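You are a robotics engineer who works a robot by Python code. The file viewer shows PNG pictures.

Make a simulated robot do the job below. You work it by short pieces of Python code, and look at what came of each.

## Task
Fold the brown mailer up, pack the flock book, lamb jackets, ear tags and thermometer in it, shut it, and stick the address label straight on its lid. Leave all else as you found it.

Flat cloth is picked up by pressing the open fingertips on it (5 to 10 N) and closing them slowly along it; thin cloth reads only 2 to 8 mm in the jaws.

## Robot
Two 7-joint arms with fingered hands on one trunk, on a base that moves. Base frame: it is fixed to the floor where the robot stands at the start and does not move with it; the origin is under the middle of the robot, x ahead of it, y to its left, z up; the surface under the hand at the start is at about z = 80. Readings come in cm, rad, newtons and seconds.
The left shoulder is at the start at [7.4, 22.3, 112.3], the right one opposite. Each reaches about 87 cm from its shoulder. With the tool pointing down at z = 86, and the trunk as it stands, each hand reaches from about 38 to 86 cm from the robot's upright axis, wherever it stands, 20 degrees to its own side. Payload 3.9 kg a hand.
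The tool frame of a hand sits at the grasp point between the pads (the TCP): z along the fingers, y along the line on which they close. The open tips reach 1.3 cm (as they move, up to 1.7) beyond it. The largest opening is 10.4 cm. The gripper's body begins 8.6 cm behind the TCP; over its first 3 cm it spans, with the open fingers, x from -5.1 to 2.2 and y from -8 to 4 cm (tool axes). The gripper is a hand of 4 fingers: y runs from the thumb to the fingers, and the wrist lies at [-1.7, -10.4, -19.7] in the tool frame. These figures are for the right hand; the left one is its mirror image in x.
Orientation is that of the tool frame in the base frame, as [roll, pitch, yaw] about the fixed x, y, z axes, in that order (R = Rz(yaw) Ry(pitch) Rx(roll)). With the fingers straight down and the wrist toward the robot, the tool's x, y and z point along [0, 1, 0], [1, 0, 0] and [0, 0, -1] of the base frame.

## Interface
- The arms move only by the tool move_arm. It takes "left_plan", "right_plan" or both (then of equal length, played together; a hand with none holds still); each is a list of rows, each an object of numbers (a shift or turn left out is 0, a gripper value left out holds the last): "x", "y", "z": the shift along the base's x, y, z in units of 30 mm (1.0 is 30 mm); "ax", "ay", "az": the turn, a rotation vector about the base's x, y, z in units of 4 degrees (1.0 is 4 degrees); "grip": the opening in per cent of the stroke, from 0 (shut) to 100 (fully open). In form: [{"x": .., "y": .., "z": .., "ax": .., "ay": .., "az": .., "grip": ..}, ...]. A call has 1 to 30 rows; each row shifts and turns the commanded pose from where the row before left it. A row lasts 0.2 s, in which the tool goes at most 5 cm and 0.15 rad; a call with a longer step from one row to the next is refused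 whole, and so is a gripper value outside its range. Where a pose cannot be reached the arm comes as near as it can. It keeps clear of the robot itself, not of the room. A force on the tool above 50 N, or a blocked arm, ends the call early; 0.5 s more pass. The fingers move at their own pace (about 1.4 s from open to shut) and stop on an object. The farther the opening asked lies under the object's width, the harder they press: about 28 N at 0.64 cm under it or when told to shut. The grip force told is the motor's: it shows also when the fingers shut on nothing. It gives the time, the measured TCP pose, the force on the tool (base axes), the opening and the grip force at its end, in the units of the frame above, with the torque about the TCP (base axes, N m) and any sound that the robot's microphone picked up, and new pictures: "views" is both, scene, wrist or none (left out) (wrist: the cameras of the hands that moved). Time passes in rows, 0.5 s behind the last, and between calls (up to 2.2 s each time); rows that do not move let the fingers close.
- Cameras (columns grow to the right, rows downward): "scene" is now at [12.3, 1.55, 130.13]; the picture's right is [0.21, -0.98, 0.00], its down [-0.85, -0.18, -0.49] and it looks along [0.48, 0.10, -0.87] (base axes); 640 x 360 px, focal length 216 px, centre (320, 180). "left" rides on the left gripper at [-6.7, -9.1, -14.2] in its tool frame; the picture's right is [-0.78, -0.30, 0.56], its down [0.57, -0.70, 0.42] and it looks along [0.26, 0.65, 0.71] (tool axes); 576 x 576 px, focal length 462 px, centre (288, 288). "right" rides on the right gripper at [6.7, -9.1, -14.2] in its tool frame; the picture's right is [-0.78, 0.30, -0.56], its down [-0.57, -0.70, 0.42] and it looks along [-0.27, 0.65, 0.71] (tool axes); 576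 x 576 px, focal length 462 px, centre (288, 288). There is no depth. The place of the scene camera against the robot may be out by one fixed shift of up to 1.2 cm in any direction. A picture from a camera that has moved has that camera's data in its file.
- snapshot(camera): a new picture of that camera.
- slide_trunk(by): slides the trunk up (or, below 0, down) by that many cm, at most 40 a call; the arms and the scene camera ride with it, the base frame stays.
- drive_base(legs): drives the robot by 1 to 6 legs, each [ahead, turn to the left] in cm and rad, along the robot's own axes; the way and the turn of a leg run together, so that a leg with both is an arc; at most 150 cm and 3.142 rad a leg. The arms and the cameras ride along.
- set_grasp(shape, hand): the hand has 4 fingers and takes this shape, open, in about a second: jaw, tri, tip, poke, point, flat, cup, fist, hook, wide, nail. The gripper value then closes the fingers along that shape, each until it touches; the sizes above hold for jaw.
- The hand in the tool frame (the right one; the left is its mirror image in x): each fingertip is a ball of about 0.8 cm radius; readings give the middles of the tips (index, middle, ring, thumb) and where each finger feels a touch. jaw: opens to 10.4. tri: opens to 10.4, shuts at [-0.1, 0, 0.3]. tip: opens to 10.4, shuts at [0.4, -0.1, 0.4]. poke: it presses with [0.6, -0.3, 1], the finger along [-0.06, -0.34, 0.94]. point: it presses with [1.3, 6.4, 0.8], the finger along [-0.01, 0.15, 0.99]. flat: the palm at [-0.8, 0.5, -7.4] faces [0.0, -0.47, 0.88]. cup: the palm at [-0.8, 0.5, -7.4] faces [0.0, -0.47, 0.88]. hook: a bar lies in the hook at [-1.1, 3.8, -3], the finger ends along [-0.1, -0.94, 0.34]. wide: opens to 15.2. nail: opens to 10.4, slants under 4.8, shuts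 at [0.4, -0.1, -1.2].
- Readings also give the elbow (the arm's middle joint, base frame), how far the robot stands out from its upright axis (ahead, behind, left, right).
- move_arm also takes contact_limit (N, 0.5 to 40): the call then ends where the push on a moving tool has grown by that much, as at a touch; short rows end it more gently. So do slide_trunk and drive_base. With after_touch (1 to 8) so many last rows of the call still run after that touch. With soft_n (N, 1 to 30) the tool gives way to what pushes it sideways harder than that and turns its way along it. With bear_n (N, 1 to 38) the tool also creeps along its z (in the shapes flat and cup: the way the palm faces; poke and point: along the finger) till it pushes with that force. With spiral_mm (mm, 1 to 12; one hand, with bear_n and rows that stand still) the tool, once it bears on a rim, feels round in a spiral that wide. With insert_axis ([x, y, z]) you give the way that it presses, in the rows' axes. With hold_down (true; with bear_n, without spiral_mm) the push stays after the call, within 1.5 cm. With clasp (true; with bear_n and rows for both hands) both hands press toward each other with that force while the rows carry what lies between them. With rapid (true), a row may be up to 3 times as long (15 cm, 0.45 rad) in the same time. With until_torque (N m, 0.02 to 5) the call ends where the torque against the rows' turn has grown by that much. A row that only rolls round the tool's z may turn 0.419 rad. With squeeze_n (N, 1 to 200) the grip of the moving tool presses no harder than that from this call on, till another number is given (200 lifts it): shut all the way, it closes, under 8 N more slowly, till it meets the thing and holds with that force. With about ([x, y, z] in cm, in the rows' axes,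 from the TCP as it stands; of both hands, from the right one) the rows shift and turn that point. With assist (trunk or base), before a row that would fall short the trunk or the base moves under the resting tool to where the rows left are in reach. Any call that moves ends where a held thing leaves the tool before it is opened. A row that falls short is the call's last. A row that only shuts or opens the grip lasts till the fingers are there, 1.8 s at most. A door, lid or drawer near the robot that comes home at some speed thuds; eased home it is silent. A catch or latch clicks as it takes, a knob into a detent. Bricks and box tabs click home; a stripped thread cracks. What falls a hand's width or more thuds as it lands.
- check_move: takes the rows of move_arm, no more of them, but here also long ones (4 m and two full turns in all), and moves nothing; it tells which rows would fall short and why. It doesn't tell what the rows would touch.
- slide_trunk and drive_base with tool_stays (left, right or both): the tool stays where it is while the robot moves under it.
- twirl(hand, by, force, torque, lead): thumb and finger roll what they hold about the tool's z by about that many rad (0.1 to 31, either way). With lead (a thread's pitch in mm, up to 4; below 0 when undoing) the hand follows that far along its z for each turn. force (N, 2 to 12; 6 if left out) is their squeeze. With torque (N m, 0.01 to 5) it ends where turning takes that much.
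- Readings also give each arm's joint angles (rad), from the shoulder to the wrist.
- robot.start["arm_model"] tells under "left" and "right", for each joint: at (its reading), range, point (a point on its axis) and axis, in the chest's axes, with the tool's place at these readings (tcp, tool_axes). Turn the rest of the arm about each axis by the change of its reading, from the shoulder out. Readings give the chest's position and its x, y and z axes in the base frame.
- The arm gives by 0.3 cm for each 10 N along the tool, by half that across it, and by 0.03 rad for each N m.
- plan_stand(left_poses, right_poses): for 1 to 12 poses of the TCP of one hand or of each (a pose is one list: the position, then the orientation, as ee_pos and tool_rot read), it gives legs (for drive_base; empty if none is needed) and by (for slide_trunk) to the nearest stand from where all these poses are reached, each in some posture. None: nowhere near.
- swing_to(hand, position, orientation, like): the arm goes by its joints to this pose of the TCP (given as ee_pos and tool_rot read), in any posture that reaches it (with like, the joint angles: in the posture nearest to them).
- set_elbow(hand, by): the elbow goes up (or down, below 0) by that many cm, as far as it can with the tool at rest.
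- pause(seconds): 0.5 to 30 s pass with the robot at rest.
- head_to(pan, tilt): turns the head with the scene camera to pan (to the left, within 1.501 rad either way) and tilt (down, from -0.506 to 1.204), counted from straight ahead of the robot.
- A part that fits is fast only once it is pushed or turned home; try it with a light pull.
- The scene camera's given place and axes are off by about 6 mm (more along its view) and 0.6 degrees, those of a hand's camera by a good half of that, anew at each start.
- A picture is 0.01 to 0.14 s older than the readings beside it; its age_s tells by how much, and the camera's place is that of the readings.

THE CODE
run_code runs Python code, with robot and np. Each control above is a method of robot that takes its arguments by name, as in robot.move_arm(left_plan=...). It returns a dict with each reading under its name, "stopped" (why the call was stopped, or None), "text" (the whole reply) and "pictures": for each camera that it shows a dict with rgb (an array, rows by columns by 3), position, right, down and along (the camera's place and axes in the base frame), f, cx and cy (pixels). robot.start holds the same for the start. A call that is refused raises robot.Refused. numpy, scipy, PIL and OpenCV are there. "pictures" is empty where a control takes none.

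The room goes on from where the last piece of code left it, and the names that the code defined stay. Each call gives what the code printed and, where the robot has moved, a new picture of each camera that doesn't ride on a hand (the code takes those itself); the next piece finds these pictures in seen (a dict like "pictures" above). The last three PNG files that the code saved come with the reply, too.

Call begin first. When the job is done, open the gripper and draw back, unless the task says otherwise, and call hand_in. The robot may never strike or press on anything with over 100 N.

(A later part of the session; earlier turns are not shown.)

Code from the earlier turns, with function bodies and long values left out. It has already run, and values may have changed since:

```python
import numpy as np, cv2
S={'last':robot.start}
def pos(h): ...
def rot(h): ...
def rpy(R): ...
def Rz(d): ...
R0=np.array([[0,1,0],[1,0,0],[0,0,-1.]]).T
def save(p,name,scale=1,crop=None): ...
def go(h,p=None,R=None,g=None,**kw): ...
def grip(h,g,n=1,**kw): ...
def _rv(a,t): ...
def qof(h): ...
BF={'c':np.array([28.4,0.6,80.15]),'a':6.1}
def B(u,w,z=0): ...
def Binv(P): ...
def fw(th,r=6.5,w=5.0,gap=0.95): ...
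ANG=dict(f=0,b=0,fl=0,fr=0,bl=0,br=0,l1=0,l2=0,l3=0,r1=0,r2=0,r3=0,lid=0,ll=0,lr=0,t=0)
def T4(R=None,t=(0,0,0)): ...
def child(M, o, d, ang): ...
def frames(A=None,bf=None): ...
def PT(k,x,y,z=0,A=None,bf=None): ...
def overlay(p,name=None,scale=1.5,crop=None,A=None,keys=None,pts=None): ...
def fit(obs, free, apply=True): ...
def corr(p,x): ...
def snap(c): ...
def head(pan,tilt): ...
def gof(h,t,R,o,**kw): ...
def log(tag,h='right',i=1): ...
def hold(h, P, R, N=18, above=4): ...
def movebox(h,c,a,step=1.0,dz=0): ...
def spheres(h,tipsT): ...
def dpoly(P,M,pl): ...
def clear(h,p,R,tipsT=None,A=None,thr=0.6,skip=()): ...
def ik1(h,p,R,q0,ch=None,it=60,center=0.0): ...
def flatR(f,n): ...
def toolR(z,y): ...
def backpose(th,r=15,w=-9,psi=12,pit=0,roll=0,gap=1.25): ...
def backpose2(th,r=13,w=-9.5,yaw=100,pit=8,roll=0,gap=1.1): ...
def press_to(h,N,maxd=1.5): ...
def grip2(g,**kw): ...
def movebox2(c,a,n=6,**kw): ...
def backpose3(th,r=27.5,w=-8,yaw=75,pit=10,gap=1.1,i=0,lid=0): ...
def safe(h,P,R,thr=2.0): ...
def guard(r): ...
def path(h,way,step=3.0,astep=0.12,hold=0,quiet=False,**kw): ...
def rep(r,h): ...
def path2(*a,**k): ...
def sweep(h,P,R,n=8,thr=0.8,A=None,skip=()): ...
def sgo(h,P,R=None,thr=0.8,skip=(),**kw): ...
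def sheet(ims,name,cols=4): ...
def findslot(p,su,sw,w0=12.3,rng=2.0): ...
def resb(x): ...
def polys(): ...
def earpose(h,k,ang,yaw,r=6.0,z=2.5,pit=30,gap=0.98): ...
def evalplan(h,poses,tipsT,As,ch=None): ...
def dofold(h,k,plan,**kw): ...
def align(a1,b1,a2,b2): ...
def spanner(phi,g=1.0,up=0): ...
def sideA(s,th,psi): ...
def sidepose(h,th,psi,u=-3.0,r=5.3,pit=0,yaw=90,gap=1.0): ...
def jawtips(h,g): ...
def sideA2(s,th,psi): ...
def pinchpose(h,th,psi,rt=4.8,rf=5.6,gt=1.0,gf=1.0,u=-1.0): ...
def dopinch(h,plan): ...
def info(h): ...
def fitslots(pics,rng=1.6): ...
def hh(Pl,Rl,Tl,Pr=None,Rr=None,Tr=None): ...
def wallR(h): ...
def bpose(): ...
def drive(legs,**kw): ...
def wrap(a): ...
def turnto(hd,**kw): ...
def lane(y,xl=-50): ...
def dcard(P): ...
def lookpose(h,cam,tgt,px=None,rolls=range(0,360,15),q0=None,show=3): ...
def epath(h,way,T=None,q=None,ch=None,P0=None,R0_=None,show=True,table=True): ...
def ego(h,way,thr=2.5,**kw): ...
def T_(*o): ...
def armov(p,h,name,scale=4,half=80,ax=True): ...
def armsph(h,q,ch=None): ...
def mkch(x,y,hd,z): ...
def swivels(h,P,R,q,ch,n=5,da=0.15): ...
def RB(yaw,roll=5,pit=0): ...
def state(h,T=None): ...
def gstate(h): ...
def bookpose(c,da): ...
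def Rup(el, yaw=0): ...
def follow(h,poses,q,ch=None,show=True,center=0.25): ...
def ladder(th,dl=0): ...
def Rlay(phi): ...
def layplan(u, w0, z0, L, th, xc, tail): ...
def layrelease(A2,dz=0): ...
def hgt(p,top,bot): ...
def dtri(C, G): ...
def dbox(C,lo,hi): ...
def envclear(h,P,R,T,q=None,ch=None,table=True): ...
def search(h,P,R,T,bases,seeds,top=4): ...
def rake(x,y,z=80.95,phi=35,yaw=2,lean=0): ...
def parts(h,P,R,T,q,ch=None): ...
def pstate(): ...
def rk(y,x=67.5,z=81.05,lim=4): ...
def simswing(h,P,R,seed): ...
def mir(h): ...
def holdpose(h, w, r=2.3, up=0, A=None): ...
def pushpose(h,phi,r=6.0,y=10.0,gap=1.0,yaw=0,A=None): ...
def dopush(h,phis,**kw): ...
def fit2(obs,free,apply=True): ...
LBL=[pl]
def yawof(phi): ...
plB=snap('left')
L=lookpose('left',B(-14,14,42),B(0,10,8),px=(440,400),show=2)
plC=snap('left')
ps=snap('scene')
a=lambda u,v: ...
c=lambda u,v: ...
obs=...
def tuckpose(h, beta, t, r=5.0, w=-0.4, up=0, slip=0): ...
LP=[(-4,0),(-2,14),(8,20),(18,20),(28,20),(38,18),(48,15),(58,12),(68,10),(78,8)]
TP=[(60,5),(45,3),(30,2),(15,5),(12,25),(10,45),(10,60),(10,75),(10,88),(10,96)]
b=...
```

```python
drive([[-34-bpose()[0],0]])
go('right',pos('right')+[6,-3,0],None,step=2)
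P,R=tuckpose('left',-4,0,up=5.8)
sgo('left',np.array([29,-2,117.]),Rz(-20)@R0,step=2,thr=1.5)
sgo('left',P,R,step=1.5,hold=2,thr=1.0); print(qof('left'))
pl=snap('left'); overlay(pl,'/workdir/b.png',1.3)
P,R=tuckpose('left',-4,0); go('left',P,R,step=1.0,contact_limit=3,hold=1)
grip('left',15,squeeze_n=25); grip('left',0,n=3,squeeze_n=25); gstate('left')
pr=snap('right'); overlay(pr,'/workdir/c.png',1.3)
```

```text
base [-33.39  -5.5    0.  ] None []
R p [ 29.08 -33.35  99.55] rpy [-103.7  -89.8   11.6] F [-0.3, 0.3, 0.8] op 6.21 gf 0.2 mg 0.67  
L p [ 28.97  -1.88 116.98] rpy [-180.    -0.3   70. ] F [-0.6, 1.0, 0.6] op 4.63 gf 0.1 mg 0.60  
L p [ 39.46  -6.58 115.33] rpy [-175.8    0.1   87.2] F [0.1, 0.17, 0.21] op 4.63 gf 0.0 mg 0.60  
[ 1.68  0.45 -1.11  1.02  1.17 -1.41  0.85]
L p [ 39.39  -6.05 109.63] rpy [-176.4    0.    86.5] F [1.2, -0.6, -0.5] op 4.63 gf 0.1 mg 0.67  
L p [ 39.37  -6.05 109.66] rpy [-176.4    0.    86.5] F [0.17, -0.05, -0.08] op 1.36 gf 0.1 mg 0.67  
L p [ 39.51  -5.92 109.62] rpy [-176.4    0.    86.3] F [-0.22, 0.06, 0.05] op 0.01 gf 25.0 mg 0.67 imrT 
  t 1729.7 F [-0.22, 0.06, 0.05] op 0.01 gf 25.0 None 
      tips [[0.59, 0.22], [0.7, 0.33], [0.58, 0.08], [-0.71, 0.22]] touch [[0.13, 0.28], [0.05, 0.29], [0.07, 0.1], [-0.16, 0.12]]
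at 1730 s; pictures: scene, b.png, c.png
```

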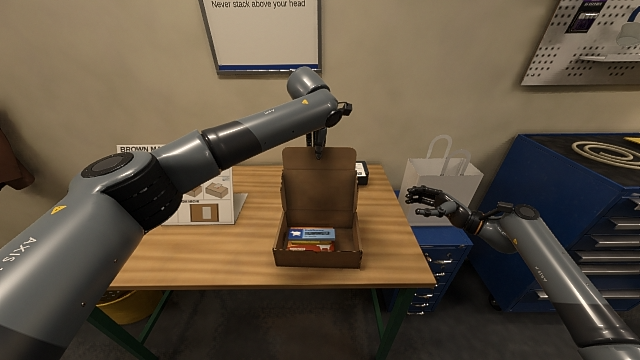

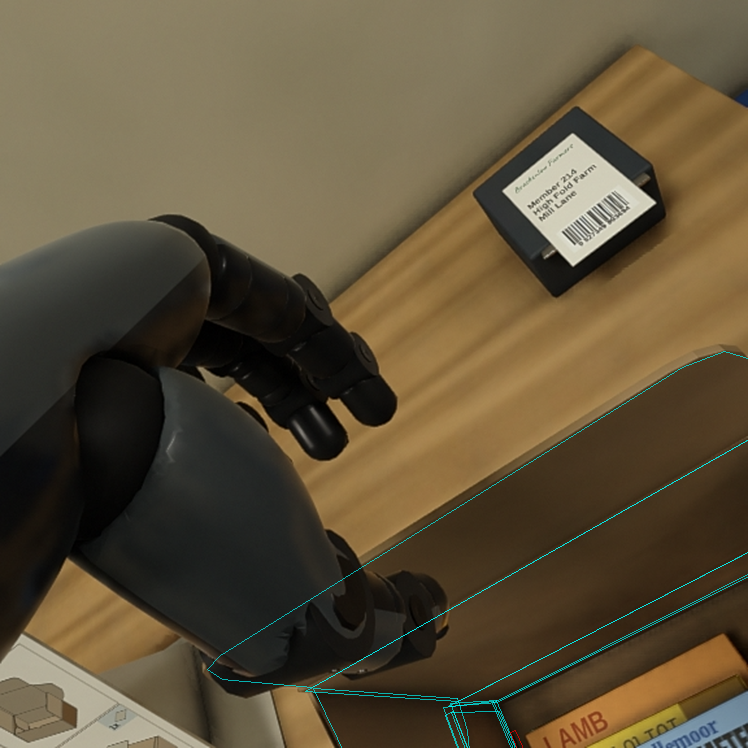

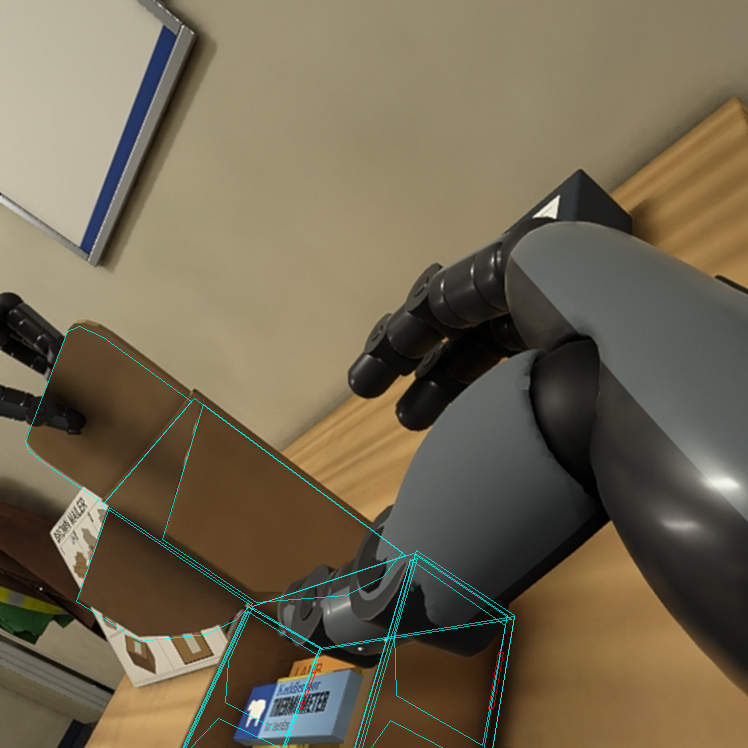

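```python
LBL.append(pl); BF['a']=-2.5
def dotuck(seq,h='left',**kw):
    for be,t in seq:
        P,R=tuckpose(h,be,t,**kw); go(h,P,R,step=0.6,astep=0.05,hold=3,quiet=True); r=S['last']
        print((be,t),Binv(pos(h)),np.array(r[h+'_mean force'])@Rz(BF['a']),r[h+'_wrist_torque'],r[h+'_gripper_force'],r['stopped'],[l for l in r['text'].split('\n') if 'heard' in l]); ANG.update(lid=be+1,t=t)
dotuck(LP[1:7])
pr=snap('right'); overlay(pr,'/workdir/c.png',1.3)
ps=snap('scene'); overlay(ps,'/workdir/a.png',4,crop=(230,120,410,300))
```

```text
(-2, 14) [ 7.61 -0.29 29.51] [0.26 0.52 0.11] [-0.03, 0.07, -0.11] 25.1 None []
(8, 20) [ 3.46 -0.52 28.92] [-0.86  2.27  4.8 ] [0.05, 0.07, -0.18] 24.6 None []
(18, 20) [-0.13 -0.57 27.73] [-2.28 -1.18  8.07] [0.16, 0.03, -0.19] 25.1 None []
(28, 20) [-2.98 -0.31 25.8 ] [-1.28 -2.5   4.91] [0.16, 0.02, -0.1] 25.2 None []
(38, 18) [-5.82 -0.53 23.41] [ 0.51 -1.27  1.68] [0.14, 0.01, -0.07] 24.9 None []
(48, 15) [-8.26 -0.21 21.17] [ 0.75 -1.62  1.69] [0.18, 0.0, -0.13] 25.4 None []
at 1742 s; pictures: scene, c.png, a.png
```

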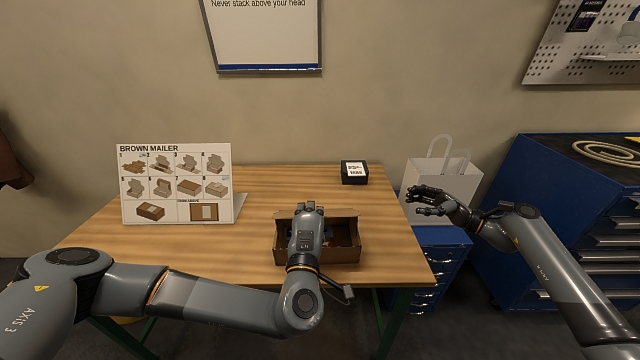

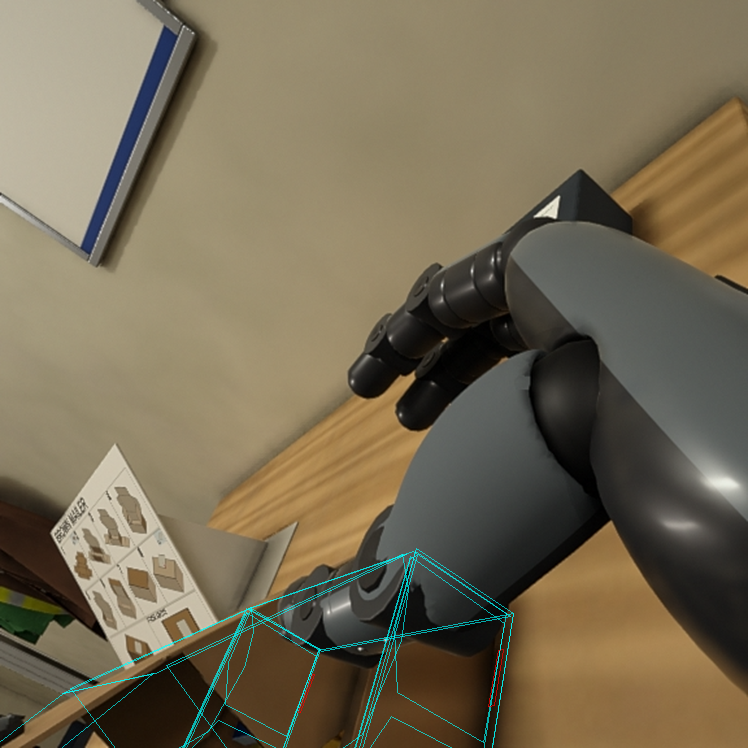

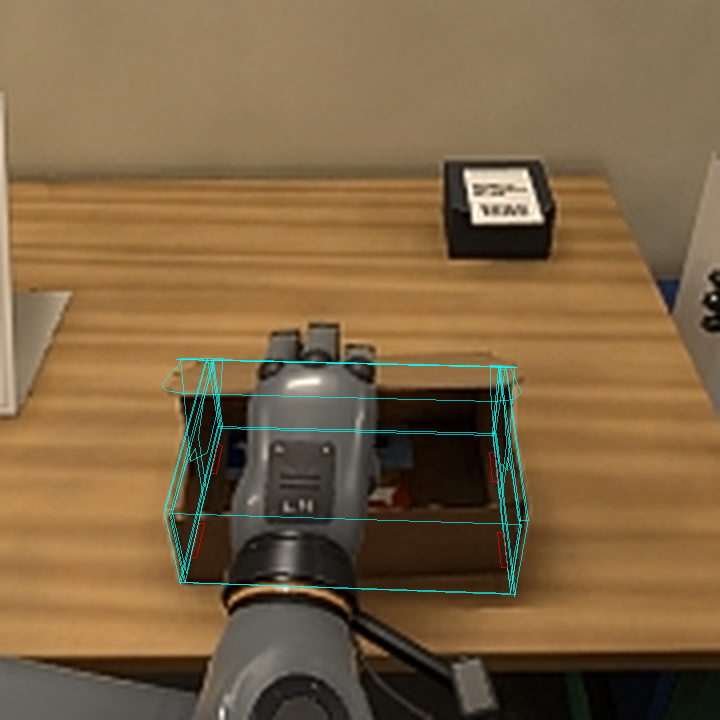

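```python
pl=snap('left'); overlay(pl,'/workdir/b.png',1.3)
L=lookpose('right',B(-3,-48,18),B(0,-12,8),px=(150,420),show=3)
ego('right',[(L[0],L[1])],step=2,hold=2,thr=2.5)
pr=snap('right'); overlay(pr,'/workdir/c.png',1.5); save(pr,'/workdir/a.png',1.5)
```

```text
1.45 [ 21.45 -36.    92.91] [-96.98  33.66 -31.8 ] [ 0.33  1.31 -0.38  1.58  2.29 -1.32  2.43] {'card': (64.3, 'midT'), 'wall': (57.3, 'cam'), 'table': (7.3, 'idxP'), 'box': (14.9, 'ringT')}
1.41 [ 29.46 -37.96  89.55] [-98.32 -79.49  18.75] [ 0.68  0.65  0.18  0.57  1.87 -1.55 -0.  ] {'card': (63.1, 'midT'), 'wall': (47.5, 'idxP'), 'table': (4.3, 'ringD'), 'box': (11.9, 'idxT')}
1.41 [ 21.73 -36.39  91.66] [-91.14  20.17 -25.11] [ 0.22  1.23 -0.26  1.6   2.18 -1.27  2.2 ] {'card': (64.3, 'midT'), 'wall': (57.3, 'cam'), 'table': (5.4, 'idxP'), 'box': (15.2, 'ringT')}
  path {'card': (60.8, 'midT'), 'wall': (49.5, 'idxP'), 'table': (7.3, 'idxP'), 'box': (9.4, 'idxT')} mg 0.48 err 0.000
R p [ 21.47 -36.07  93.07] rpy [-97.3  33.7 -32.1] F [-0.13, -0.06, 0.23] op 6.21 gf 0.0 mg 0.49
at 1747 s; pictures: scene, b.png, c.png, a.png
```

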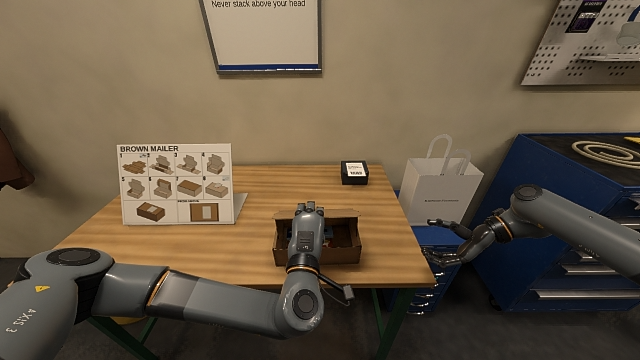

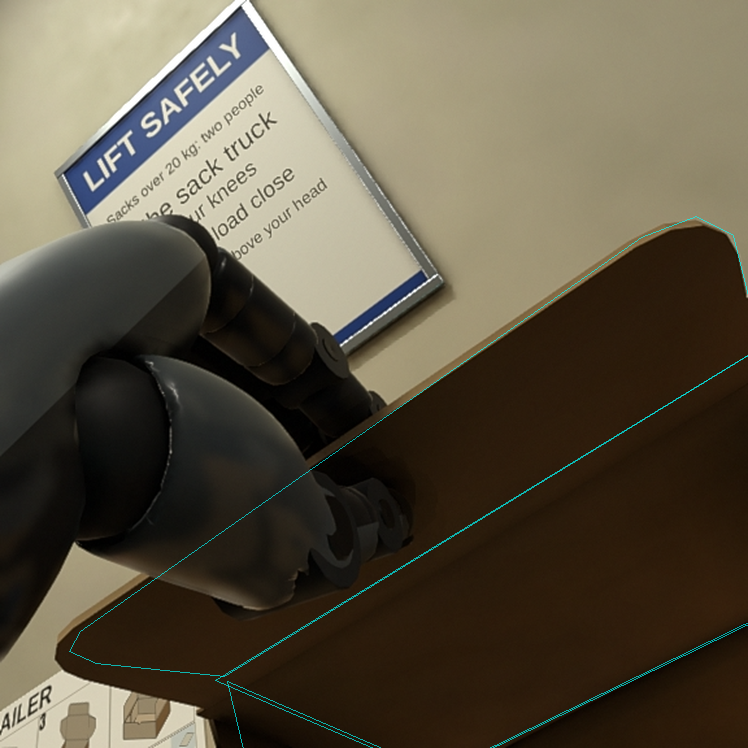

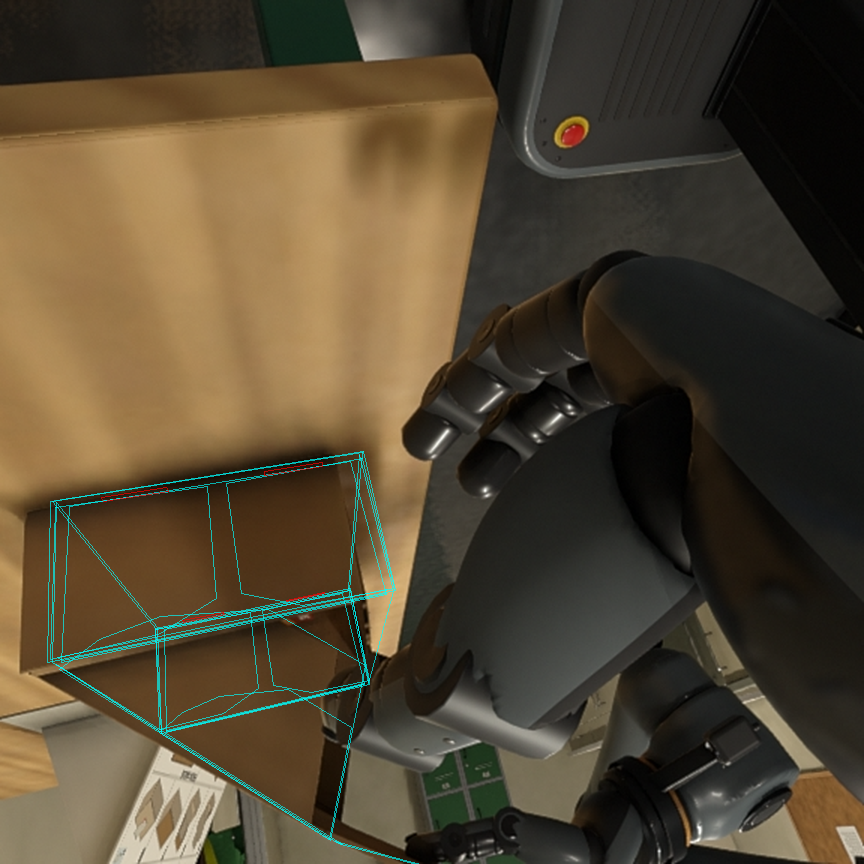

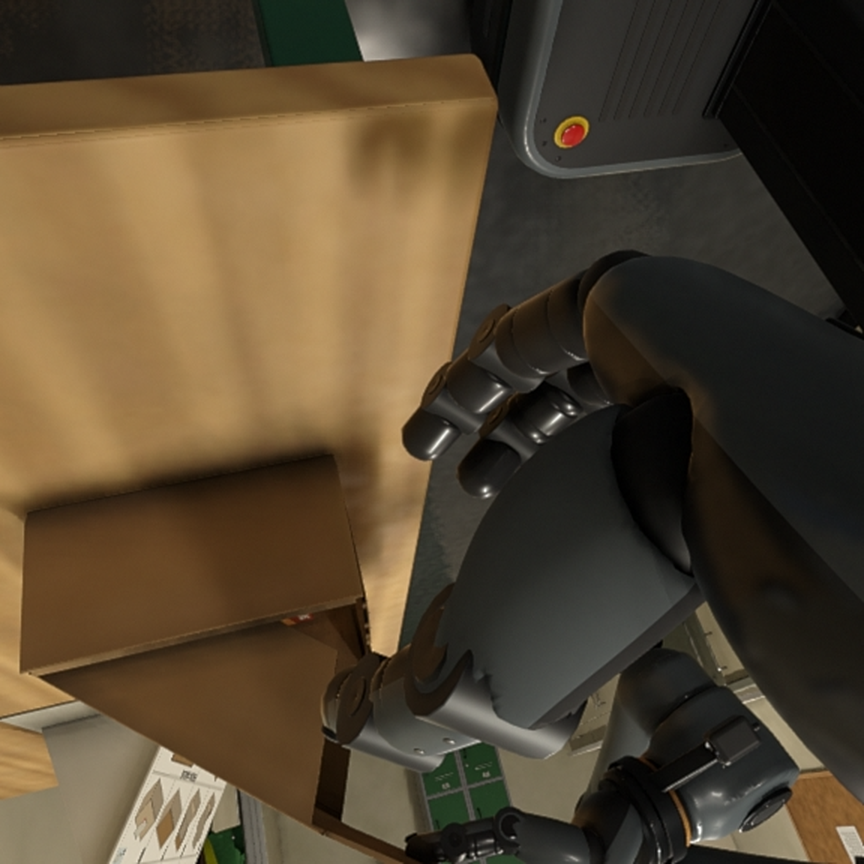

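```python
import inspect
pl=snap('left');pr=snap('right');ps=snap('scene')
overlay(pr,'r.png',scale=2); overlay(pl,'l.png',scale=2); overlay(ps,'s.png',scale=2)
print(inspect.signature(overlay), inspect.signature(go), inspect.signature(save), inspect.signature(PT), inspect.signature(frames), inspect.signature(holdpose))
print(pos('left'),np.degrees(rpy(rot('left'))),qof('left'))
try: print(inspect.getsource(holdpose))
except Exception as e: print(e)
F=frames(ANG,BF)
for k,v in F.items(): print(k, np.round(Binv(v[:3,3]),2), np.round(Rz(BF['a']).T@v[:3,0],2), np.round(Rz(BF['a']).T@v[:3,1],2), np.round(Rz(BF['a']).T@v[:3,2],2))
```

```text
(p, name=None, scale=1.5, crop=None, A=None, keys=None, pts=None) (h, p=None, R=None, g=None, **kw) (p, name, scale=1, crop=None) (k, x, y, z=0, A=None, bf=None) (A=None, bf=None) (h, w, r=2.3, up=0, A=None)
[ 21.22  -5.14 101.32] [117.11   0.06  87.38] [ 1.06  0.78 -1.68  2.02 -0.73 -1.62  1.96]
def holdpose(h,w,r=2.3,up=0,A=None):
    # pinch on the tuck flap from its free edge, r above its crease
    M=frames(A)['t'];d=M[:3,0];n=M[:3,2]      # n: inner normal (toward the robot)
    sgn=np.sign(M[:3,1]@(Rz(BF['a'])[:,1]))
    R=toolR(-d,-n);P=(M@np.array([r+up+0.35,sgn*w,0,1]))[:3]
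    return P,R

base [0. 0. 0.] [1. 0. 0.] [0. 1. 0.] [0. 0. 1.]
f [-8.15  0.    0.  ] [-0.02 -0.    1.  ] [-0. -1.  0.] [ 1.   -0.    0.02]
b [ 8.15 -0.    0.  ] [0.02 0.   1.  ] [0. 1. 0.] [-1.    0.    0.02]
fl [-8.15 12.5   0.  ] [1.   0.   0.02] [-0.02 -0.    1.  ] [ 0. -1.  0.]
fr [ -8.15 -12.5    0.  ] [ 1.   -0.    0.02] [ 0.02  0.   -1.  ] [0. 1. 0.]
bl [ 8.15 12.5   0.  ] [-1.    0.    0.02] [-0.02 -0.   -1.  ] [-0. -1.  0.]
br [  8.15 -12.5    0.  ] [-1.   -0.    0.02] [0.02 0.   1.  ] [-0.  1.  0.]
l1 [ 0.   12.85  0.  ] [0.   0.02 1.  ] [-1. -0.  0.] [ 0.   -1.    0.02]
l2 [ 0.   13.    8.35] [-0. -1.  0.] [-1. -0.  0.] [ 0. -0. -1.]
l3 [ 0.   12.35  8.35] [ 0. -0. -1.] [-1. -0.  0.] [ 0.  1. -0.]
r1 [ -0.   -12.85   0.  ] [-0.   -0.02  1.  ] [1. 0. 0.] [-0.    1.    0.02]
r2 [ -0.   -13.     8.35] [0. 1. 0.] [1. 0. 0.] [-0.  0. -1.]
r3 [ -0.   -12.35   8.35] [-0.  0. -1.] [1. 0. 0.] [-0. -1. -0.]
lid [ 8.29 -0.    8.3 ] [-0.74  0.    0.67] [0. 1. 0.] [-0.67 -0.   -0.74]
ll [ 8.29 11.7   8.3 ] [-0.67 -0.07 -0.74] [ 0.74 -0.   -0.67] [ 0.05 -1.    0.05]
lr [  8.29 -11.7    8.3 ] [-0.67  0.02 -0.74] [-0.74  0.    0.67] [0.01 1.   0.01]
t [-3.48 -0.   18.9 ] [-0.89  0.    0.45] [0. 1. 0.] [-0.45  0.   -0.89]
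at 1747 s; pictures: r.png, l.png, s.png
```

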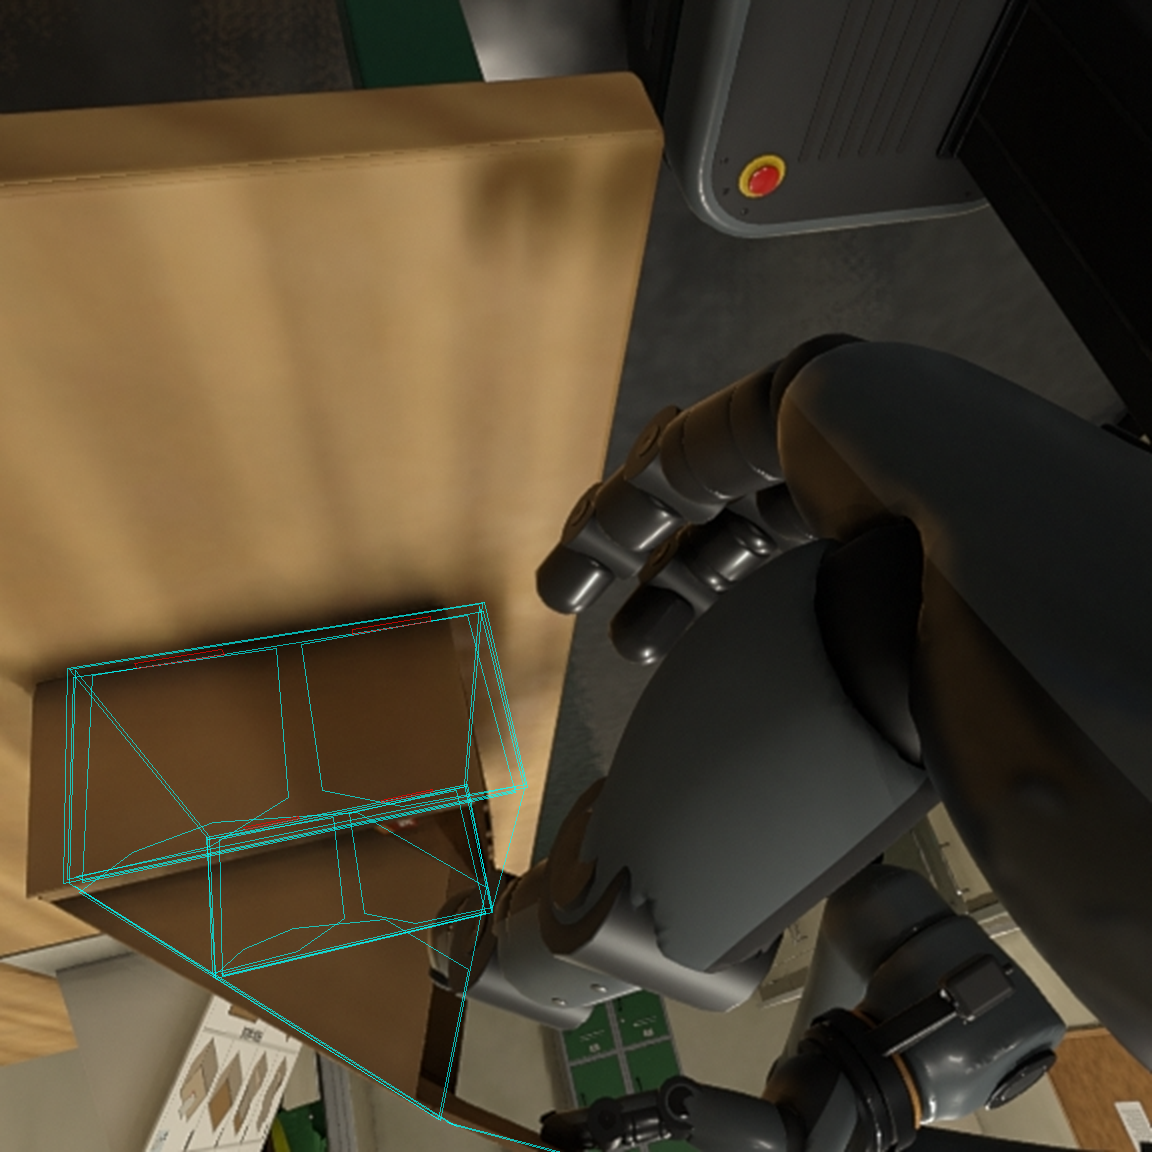

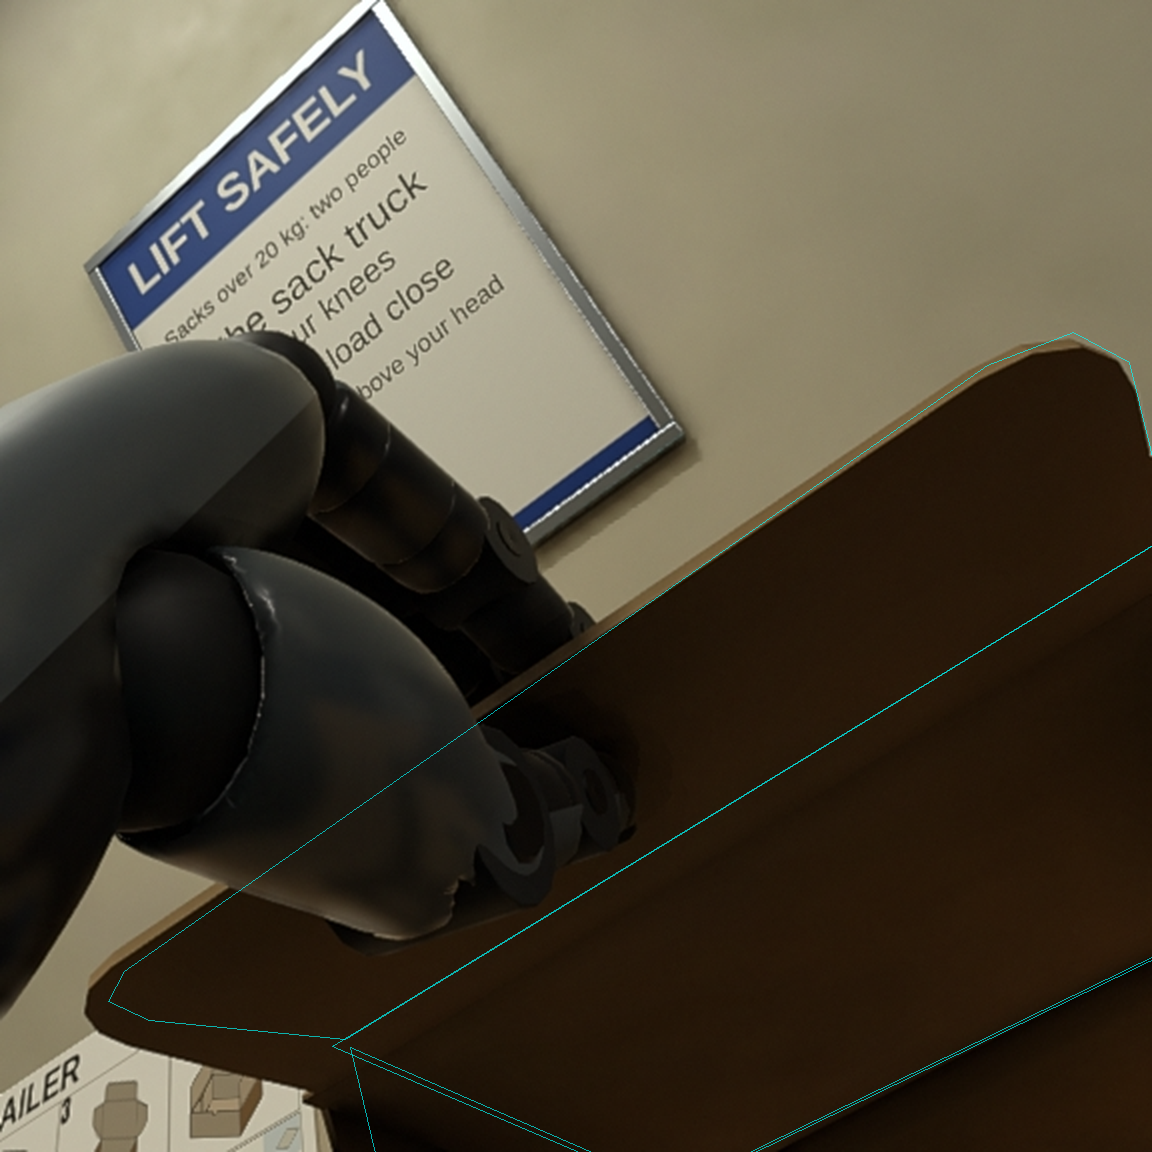

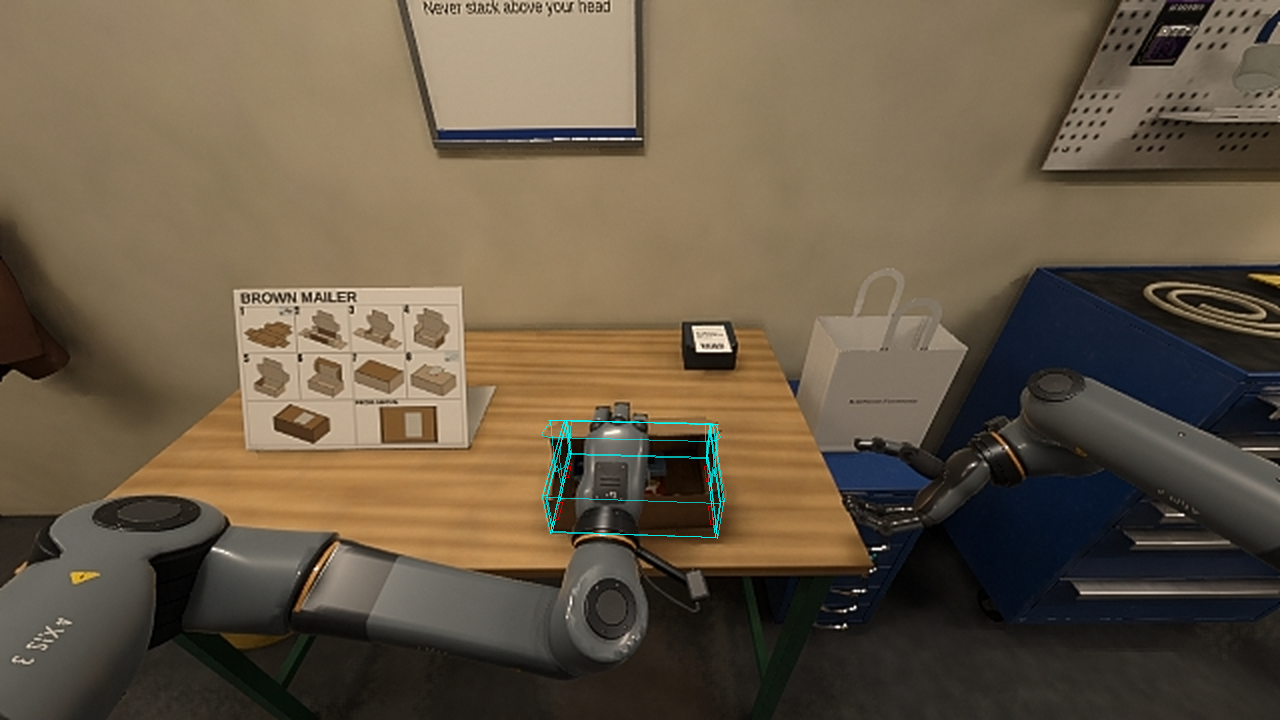

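```python
from PIL import Image, ImageDraw
def zoom(p,crop,scale,name,gain=1.0,gamma=1.0,grid=10,rot180=False):
    a=p['rgb'].astype(float)/255
    a=np.clip((a*gain)**gamma,0,1)
    I=Image.fromarray((a*255).astype(np.uint8)).crop(crop)
    I=I.resize((int(I.width*scale),int(I.height*scale)),Image.BICUBIC)
    d=ImageDraw.Draw(I,'RGBA')
    if grid:
        for x in range((crop[0]//grid+1)*grid,crop[2],grid):
            X=(x-crop[0]+0.5)*scale; d.line([(X,0),(X,6)],fill=(255,255,0,255)); 
            if x%(grid*2)==0: d.text((X+2,6),str(x),fill=(255,255,0,255)); d.line([(X,0),(X,I.height)],fill=(0,255,255,35))
        for y in range((crop[1]//grid+1)*grid,crop[3],grid):
            Y=(y-crop[1]+0.5)*scale; d.line([(0,Y),(6,Y)],fill=(255,255,0,255))
            if y%(grid*2)==0: d.text((8,Y),str(y),fill=(255,255,0,255)); d.line([(0,Y),(I.width,Y)],fill=(0,255,255,35))
    I.save(name); return I
zoom(pr,(0,280,300,576),4,'r.png',gamma=0.6)
zoom(ps,(255,195,385,285),9,'s.png',gamma=0.6)
```

```text
at 1747 s; pictures: r.png, s.png
```

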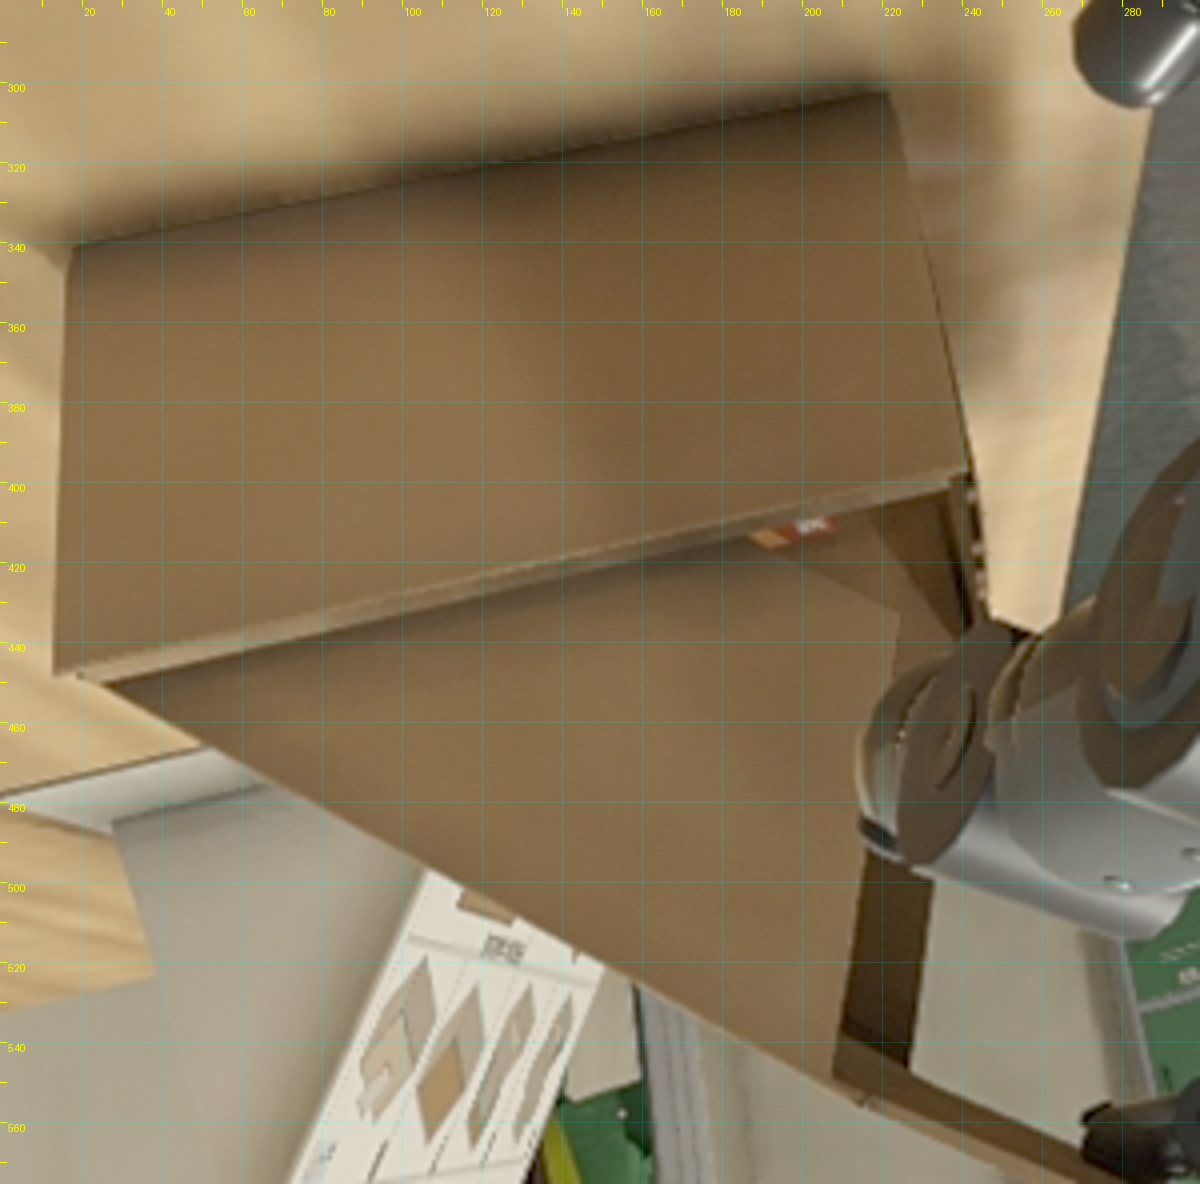

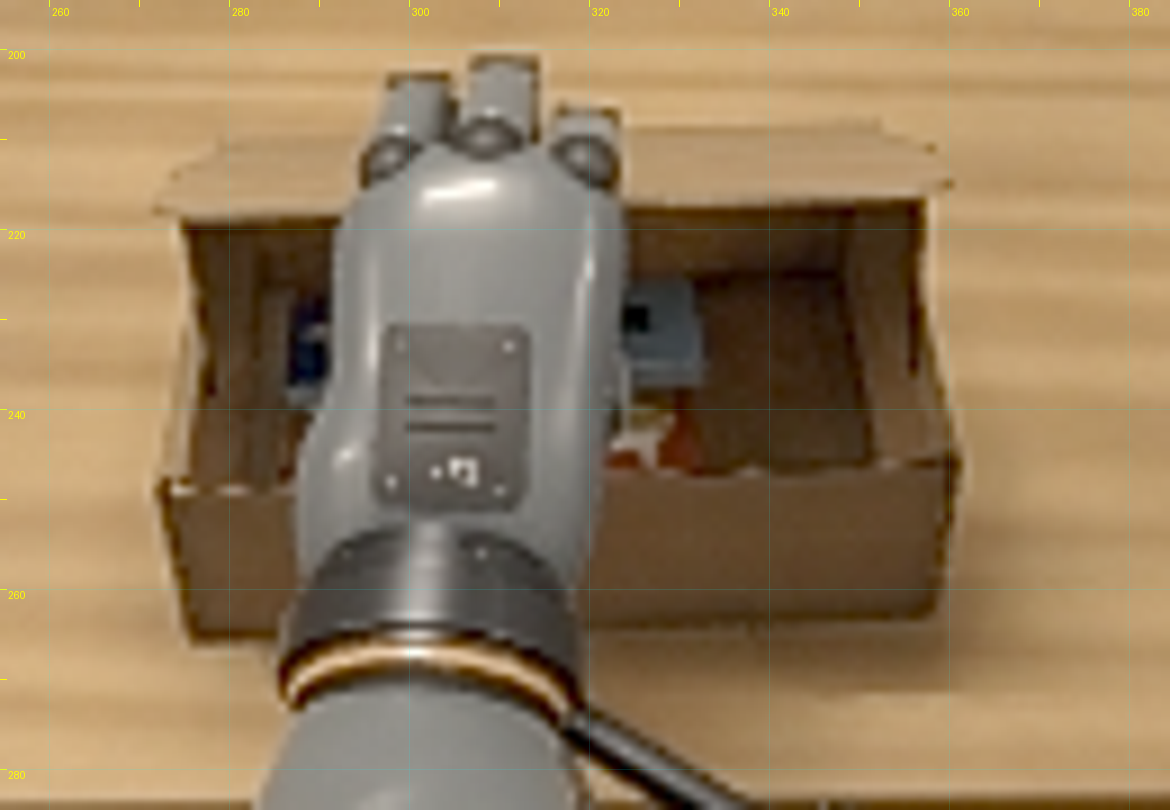

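```python
obs=[(pr,17.5,341,'r1',(-0.1,8.15,-0.15)),(pr,221.5,302.5,'r1',(-0.1,-8.15,-0.15)),(pr,242,396.5,'r1',(8.4,-8.15,-0.15)),(pr,13,448,'r1',(8.4,8.15,-0.15)),
(ps,272,248.5,'f',(8.3,-13.0,-0.15)),(ps,361.5,245.5,'f',(8.3,13.0,-0.15)),(ps,276,265.8,'f',(-0.15,-13.0,-0.15)),(ps,358.5,262.3,'f',(-0.15,13.0,-0.15)),
(pr,215.5,555.5,'lid',(15.85,-11.7,0))]
fit2(obs,['cx','cy','a','lid'])
overlay(pr,'r.png',scale=3,crop=(0,280,330,576)); overlay(pl,'l.png',scale=2); overlay(ps,'s.png',scale=9,crop=(255,195,385,285))
print(Binv(pos('left')), Rz(BF['a']).T@rot('left'))
print(Binv(tuckpose('left',48,15)[0]))
```

```text
{'cx': 30.33, 'cy': -4.86, 'a': 0.78, 'lid': 52.84} res [-0.5 -1.1  1.3 -0.5  0.5  1.2 -0.3  1.1 -1.1  0.8  0.2  2.3 -1.3  0.9  0.4  3.  -2.3 -1. ]
[-9.12 -0.15 21.17] [[ 0.06  0.45  0.89]
 [ 1.   -0.03 -0.05]
 [-0.    0.89 -0.46]]
[-8.25 -0.4  21.33]
at 1747 s; pictures: r.png, l.png, s.png
```

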